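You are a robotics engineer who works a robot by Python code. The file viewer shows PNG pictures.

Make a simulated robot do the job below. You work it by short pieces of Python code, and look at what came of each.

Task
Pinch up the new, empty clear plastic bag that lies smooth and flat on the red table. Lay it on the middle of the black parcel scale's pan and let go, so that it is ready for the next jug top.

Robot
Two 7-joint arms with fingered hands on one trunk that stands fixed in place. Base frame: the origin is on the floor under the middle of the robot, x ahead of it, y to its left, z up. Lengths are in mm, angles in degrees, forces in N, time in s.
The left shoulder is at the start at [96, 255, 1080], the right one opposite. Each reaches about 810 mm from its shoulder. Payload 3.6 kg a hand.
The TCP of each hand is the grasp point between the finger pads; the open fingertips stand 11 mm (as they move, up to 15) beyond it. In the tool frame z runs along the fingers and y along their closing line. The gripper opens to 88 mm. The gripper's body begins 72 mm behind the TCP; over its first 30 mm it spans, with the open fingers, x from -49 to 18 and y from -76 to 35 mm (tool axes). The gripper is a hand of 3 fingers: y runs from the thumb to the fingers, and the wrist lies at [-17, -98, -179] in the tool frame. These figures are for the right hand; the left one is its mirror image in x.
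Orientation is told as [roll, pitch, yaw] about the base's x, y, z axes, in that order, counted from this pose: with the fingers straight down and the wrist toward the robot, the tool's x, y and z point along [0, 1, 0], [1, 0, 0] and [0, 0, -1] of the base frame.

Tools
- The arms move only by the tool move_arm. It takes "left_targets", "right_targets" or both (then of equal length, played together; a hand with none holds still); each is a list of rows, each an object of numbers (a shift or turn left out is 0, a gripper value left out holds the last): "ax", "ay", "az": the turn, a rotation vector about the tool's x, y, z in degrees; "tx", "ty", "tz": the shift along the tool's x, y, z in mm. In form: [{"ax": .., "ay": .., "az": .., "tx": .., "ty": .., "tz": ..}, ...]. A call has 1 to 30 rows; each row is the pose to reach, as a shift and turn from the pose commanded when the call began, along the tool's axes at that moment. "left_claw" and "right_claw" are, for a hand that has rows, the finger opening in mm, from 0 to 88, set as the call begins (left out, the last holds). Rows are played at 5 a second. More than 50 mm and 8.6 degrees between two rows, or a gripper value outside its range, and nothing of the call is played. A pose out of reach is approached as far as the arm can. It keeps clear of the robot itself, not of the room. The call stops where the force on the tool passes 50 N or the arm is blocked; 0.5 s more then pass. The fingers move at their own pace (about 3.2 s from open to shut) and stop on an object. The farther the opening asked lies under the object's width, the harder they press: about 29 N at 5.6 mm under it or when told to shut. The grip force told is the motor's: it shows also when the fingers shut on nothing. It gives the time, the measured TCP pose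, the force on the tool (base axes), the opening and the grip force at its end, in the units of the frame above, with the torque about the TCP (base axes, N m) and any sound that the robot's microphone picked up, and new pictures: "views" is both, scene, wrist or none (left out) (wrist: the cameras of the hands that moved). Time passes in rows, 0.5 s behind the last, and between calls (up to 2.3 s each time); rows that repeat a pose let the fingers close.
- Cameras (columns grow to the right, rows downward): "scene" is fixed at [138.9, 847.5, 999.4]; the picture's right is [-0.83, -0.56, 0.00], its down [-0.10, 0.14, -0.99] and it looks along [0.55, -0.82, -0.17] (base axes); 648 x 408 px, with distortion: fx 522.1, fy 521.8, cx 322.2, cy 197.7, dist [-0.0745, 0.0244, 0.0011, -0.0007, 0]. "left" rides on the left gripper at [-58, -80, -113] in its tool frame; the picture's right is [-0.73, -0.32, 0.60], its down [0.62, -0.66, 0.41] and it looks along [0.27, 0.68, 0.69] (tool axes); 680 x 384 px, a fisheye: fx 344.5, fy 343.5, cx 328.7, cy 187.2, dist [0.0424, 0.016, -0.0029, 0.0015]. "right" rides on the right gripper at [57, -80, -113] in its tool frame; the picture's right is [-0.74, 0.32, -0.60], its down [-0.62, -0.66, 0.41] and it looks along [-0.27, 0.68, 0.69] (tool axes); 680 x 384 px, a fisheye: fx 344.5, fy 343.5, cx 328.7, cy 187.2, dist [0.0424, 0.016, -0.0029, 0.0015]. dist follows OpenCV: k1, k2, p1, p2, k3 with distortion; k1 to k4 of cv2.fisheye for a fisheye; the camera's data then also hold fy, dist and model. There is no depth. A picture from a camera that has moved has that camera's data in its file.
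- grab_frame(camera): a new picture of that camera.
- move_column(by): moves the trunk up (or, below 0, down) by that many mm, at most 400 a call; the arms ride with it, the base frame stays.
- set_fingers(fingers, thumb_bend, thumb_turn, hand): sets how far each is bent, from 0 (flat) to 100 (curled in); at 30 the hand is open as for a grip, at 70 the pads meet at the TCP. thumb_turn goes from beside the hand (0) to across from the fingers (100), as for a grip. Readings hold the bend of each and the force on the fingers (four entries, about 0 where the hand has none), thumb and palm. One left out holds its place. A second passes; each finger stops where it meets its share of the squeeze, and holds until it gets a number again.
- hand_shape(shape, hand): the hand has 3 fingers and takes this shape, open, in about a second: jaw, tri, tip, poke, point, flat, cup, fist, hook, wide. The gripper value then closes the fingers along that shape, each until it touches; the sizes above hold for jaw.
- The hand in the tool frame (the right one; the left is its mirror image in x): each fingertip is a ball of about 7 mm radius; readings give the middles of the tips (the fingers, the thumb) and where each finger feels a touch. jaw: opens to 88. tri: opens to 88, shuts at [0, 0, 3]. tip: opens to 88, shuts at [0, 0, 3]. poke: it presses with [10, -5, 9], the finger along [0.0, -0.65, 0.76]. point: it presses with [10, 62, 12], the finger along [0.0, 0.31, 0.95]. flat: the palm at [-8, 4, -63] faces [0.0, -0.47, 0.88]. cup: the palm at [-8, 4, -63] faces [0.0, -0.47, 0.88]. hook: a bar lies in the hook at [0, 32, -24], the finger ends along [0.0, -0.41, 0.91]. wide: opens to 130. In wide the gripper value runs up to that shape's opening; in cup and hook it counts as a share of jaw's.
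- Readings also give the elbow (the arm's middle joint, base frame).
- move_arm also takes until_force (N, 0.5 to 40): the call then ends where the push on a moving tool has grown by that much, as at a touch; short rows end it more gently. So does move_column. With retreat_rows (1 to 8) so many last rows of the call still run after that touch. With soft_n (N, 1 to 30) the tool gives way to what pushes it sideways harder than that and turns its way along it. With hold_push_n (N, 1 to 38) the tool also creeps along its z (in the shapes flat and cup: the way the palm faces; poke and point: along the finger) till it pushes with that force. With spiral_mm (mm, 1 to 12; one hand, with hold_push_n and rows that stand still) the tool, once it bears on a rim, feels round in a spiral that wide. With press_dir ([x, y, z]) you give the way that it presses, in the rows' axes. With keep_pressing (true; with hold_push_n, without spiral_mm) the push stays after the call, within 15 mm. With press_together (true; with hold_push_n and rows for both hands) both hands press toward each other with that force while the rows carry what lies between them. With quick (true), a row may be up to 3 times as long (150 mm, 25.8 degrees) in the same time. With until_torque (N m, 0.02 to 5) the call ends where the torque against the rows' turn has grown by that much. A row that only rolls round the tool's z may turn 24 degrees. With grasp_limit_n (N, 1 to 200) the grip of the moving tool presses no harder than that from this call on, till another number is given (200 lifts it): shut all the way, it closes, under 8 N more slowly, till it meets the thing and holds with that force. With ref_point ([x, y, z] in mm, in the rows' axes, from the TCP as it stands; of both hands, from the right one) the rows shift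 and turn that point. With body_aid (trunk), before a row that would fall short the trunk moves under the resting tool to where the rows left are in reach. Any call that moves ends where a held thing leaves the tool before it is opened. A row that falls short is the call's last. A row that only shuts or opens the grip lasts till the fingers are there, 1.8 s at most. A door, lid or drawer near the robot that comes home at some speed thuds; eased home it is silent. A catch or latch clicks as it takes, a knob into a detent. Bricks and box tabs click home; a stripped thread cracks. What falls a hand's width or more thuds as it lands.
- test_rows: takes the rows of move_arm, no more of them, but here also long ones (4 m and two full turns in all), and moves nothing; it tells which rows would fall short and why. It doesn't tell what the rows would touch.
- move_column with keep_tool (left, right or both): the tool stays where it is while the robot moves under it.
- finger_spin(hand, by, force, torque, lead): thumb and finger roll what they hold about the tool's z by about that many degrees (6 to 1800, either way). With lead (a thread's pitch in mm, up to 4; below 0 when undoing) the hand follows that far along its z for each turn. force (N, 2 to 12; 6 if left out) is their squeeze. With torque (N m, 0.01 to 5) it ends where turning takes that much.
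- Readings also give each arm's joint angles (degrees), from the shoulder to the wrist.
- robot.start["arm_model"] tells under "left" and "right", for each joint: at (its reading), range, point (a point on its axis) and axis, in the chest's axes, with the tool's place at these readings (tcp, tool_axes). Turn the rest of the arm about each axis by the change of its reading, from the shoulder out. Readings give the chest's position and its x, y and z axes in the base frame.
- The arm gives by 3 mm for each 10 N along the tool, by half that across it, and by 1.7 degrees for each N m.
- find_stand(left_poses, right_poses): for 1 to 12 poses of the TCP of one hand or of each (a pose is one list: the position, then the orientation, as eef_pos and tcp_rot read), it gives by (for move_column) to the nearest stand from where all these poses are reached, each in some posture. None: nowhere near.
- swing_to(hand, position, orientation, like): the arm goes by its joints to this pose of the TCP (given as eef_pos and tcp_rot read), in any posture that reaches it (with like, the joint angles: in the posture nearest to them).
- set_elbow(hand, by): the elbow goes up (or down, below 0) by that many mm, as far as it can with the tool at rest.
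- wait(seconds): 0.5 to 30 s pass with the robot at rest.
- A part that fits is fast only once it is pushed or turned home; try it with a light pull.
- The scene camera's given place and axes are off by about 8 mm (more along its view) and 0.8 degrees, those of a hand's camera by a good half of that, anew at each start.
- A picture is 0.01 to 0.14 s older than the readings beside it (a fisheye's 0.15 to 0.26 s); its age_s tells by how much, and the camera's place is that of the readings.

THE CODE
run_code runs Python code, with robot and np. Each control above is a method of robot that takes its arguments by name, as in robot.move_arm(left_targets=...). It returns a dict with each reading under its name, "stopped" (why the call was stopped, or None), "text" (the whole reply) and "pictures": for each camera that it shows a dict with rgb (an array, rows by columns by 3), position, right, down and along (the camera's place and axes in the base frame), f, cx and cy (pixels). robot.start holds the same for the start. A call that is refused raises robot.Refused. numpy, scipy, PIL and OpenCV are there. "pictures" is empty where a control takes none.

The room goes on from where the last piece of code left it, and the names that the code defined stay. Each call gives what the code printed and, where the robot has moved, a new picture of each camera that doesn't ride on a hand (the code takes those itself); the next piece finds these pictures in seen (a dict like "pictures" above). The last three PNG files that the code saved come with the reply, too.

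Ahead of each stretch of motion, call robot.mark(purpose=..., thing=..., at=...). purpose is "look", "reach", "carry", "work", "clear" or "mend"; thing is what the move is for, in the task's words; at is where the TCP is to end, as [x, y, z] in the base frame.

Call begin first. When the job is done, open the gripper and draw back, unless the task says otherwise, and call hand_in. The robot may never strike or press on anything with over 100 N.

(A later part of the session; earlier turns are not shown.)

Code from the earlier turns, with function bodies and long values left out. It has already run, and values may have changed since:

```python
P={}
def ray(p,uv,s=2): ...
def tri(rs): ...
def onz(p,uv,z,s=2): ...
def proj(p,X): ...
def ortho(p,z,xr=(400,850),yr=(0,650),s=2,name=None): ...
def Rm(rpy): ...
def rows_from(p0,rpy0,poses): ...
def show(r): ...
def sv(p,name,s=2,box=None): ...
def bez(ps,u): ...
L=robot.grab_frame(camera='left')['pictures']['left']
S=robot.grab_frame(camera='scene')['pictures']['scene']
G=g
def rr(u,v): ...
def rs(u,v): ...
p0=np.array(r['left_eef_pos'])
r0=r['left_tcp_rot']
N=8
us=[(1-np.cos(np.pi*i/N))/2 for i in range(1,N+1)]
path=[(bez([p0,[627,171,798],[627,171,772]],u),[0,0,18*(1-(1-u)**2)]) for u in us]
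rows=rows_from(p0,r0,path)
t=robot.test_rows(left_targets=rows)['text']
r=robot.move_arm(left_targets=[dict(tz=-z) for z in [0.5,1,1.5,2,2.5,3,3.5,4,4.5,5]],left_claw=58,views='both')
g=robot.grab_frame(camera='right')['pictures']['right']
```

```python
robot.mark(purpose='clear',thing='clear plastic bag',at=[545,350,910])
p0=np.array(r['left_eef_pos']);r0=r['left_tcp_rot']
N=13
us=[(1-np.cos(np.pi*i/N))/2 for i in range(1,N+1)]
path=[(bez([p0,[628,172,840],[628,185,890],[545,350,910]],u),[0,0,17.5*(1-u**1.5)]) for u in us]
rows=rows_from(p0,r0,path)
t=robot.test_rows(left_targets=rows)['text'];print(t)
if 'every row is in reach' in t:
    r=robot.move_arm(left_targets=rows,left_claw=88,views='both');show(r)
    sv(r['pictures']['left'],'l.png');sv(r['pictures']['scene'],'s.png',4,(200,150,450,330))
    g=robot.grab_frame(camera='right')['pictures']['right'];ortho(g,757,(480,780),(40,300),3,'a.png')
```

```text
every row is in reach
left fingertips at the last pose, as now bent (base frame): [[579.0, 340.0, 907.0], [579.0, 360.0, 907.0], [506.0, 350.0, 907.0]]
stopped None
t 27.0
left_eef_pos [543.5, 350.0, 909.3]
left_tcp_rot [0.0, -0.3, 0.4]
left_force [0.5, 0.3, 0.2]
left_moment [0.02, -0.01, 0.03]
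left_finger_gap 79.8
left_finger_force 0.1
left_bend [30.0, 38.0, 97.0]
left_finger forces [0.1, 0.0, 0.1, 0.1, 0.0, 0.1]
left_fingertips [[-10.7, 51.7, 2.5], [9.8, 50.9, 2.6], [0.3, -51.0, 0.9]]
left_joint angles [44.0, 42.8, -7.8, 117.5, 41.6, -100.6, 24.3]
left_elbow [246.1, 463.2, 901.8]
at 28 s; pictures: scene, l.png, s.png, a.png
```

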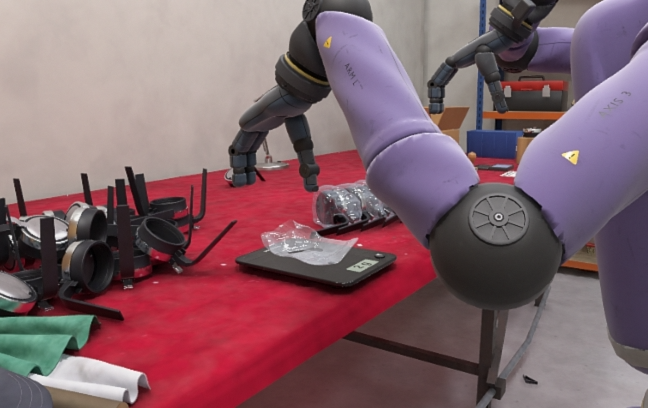

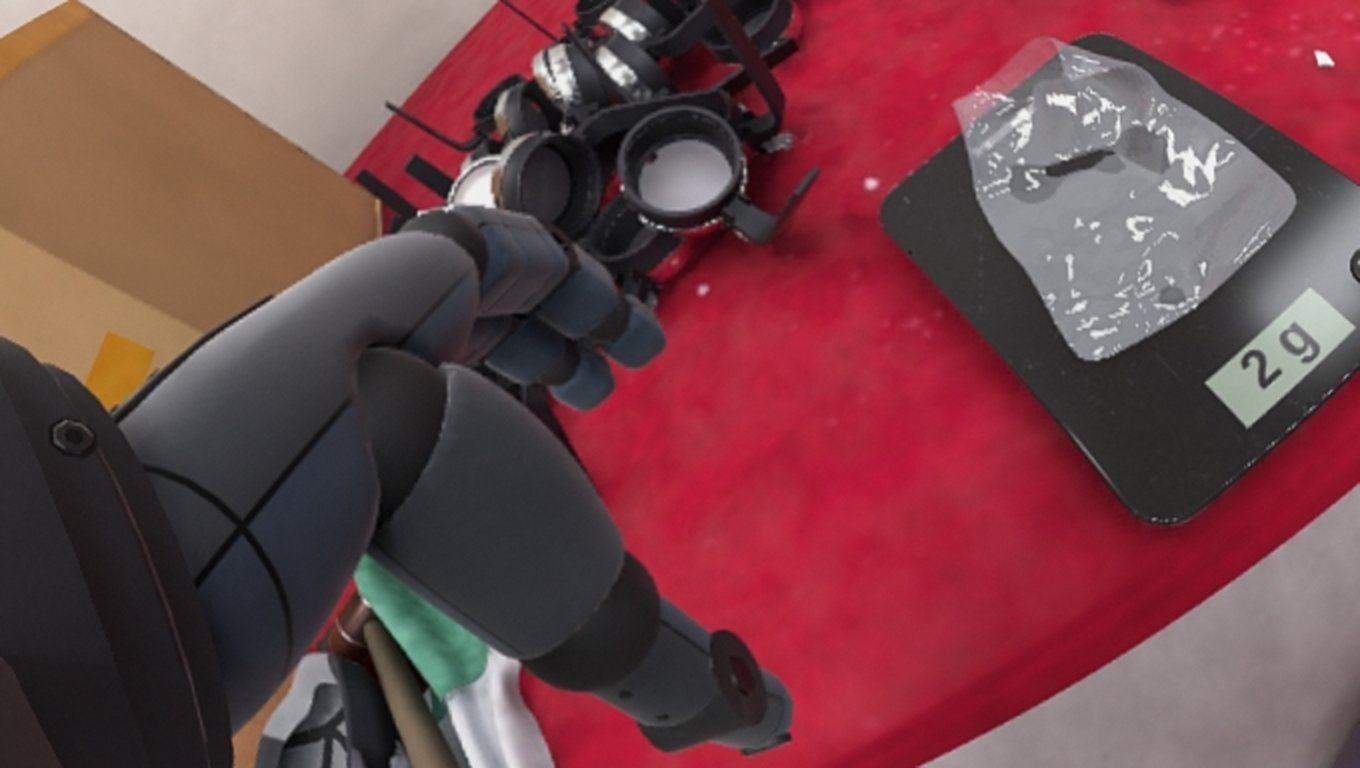

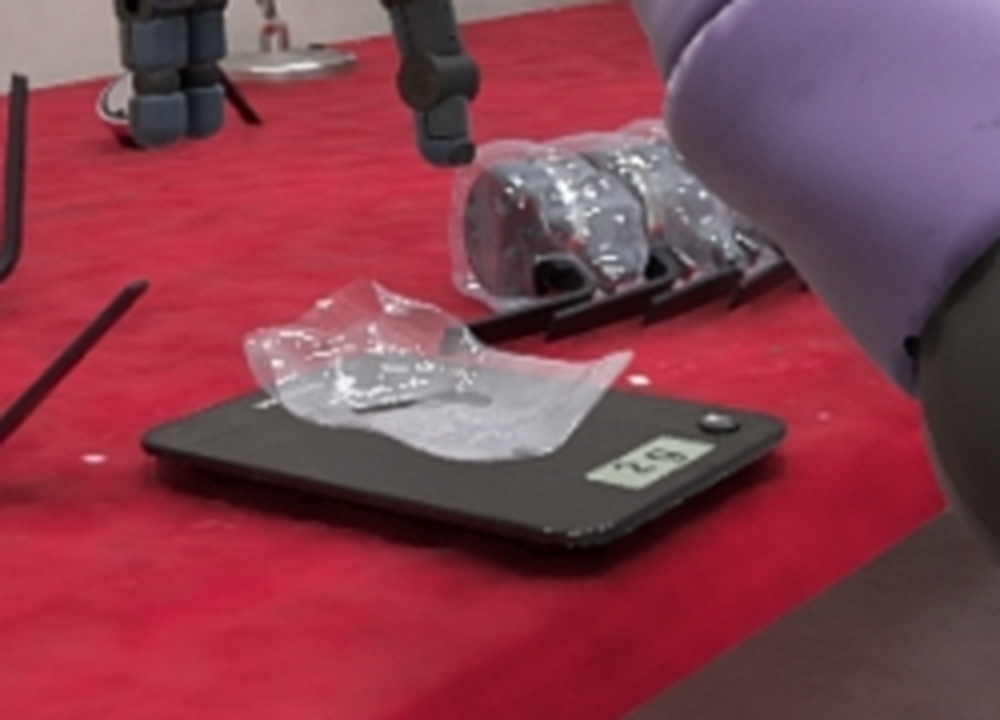

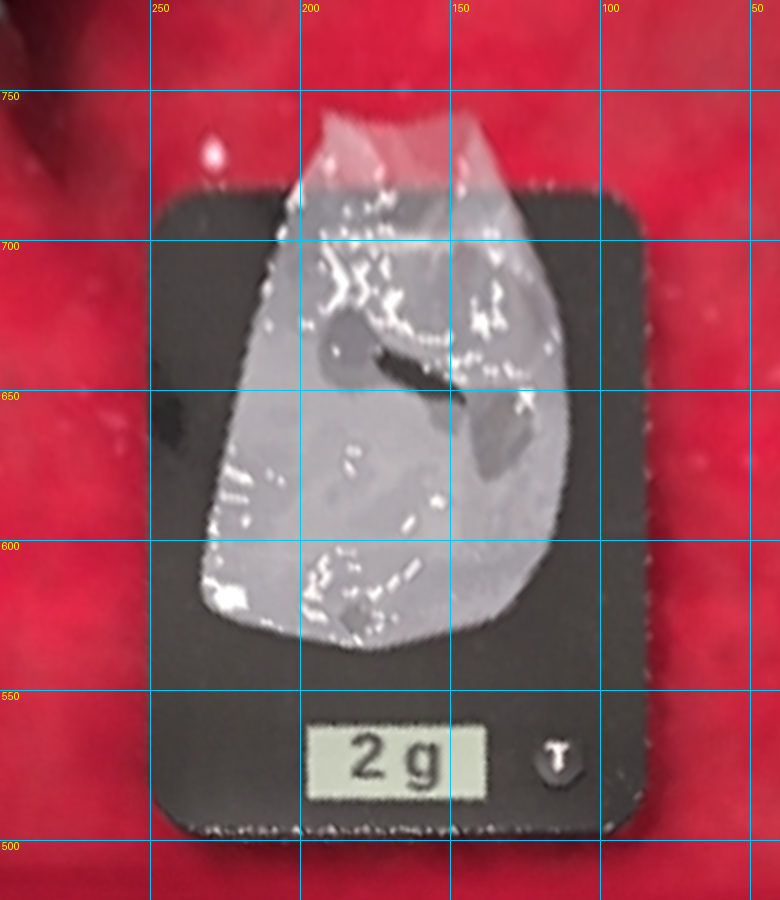

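```python
L=robot.grab_frame(camera='left')['pictures']['left'];S=robot.grab_frame(camera='scene')['pictures']['scene'];G=robot.grab_frame(camera='right')['pictures']['right']
def ro(u,v):
    X=np.array([780-v/3,300-u/3,757]);o=np.array(g['position']);d=X-o;return o,d/np.linalg.norm(d)
cs=[]
for n,a,b,c in [('A',(325,112),(247,338),(952,102)),('B',(470,112),(372,280),(1055,38)),('C',(525,590),(632,352),(1297,200)),('D',(205,605),(470,460),(1088,362))]:
    x,e=tri([ro(*a),rs(*b),ray(L,c)]);cs.append(x);print(n,x,e)
print(np.mean(cs,0))
sv(S,'s.png');sv(G,'r.png');sv(L,'l.png',4,(420,0,680,280))
```

```text
A [713.  185.9 784.2] [1.6, 1.3, 0.7]
B [682.7 138.3 805.7] [1.9, 0.3, 2.1]
C [559.5 126.5 786.2] [4.0, 2.7, 5.8]
D [571.1 229.2 766.9] [1.1, 3.0, 3.4]
[631.6 169.9 785.7]
at 30 s; pictures: s.png, r.png, l.png
```

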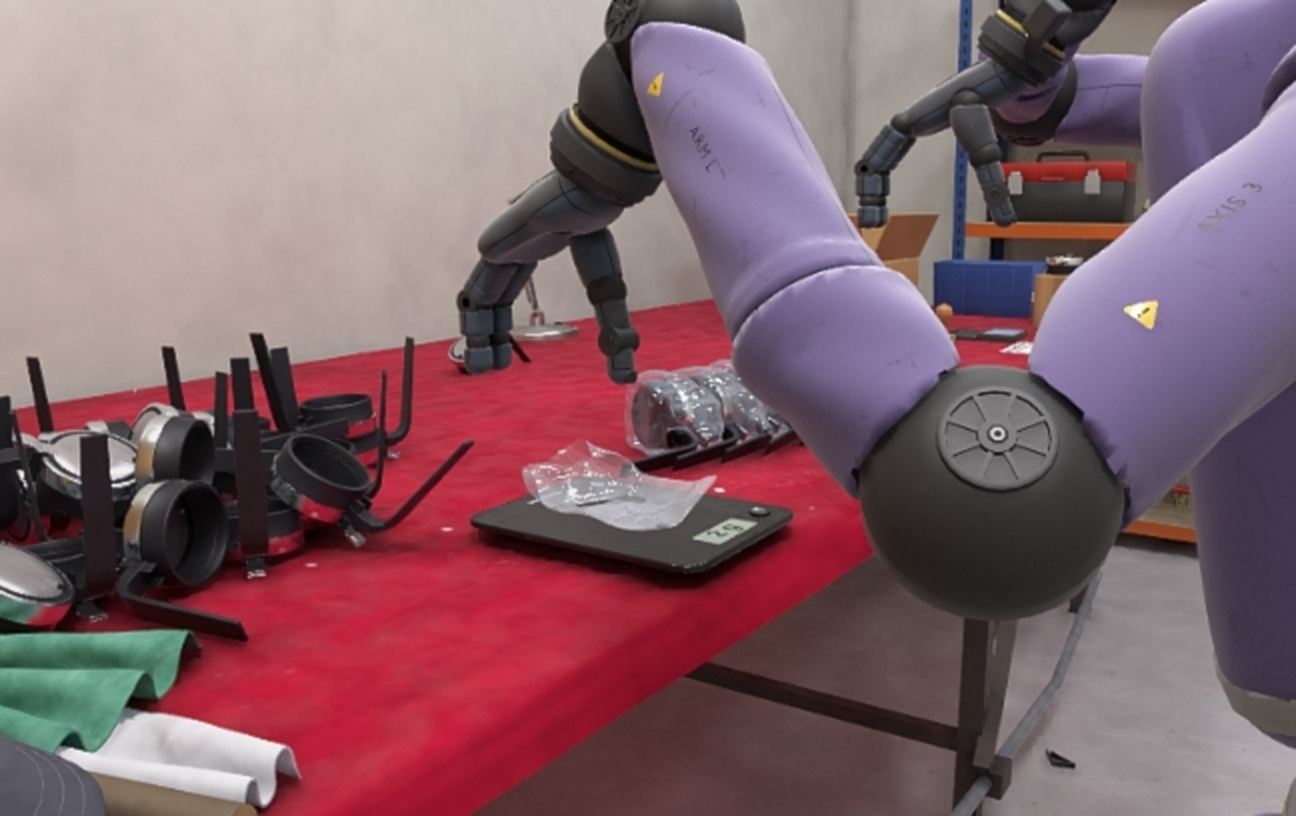

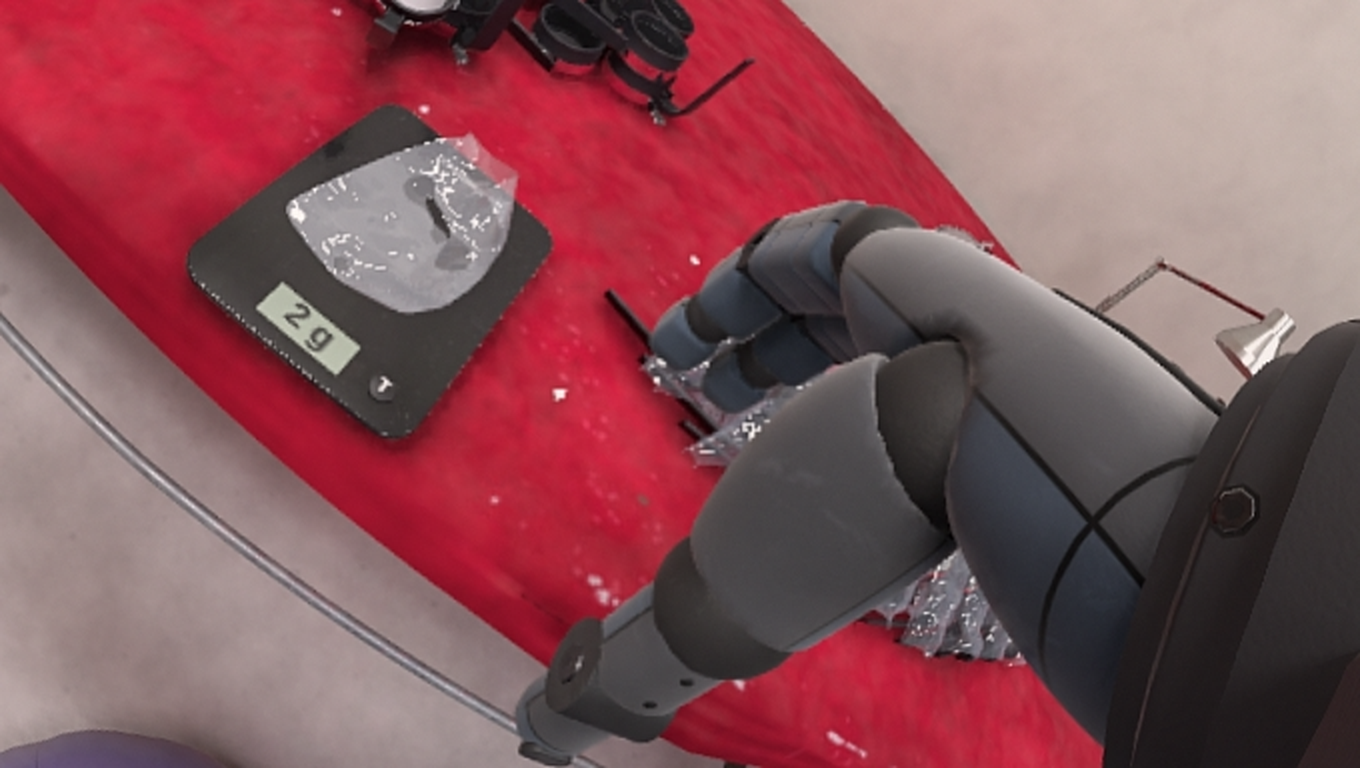

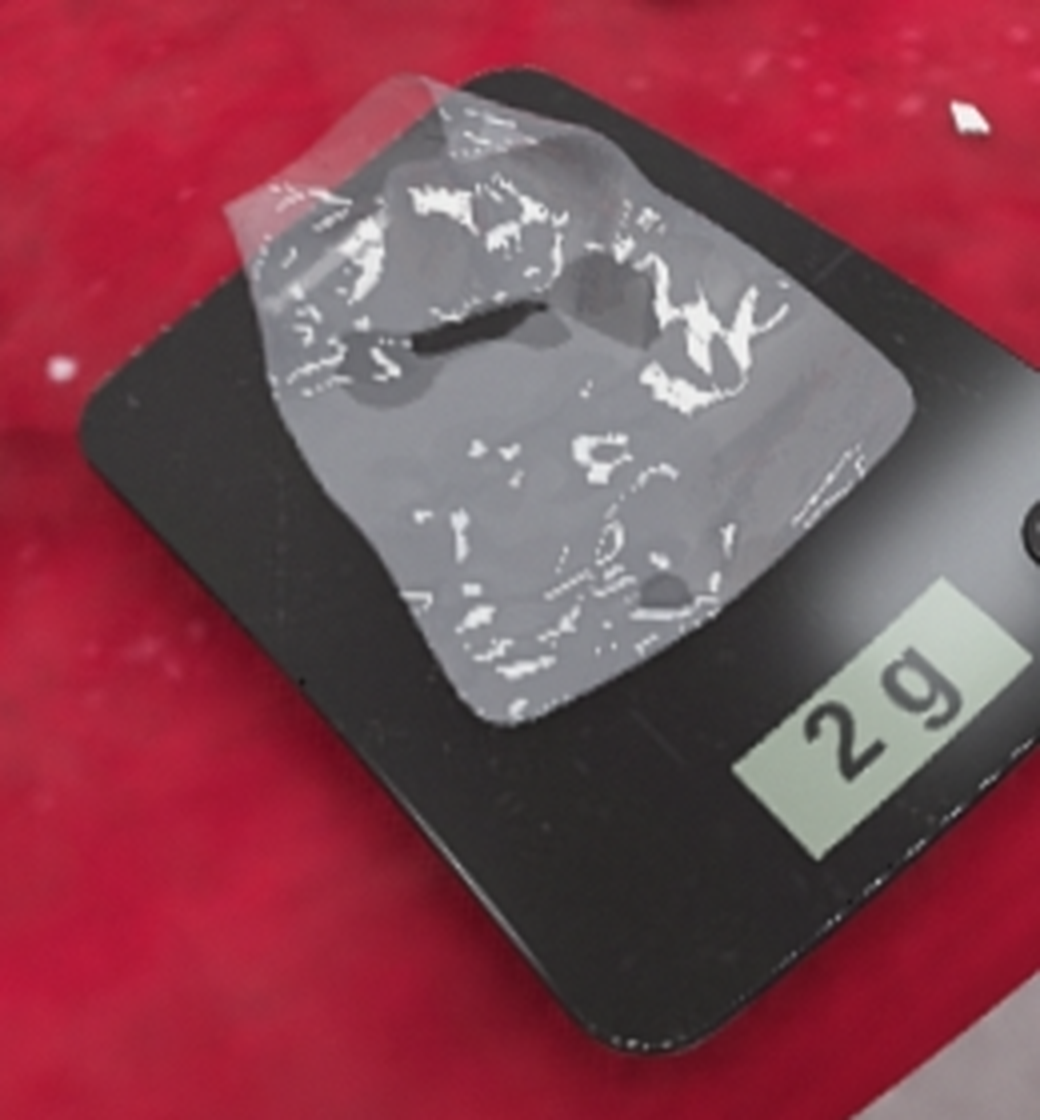

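Request:
hand_in()

```text
Handed in.
```

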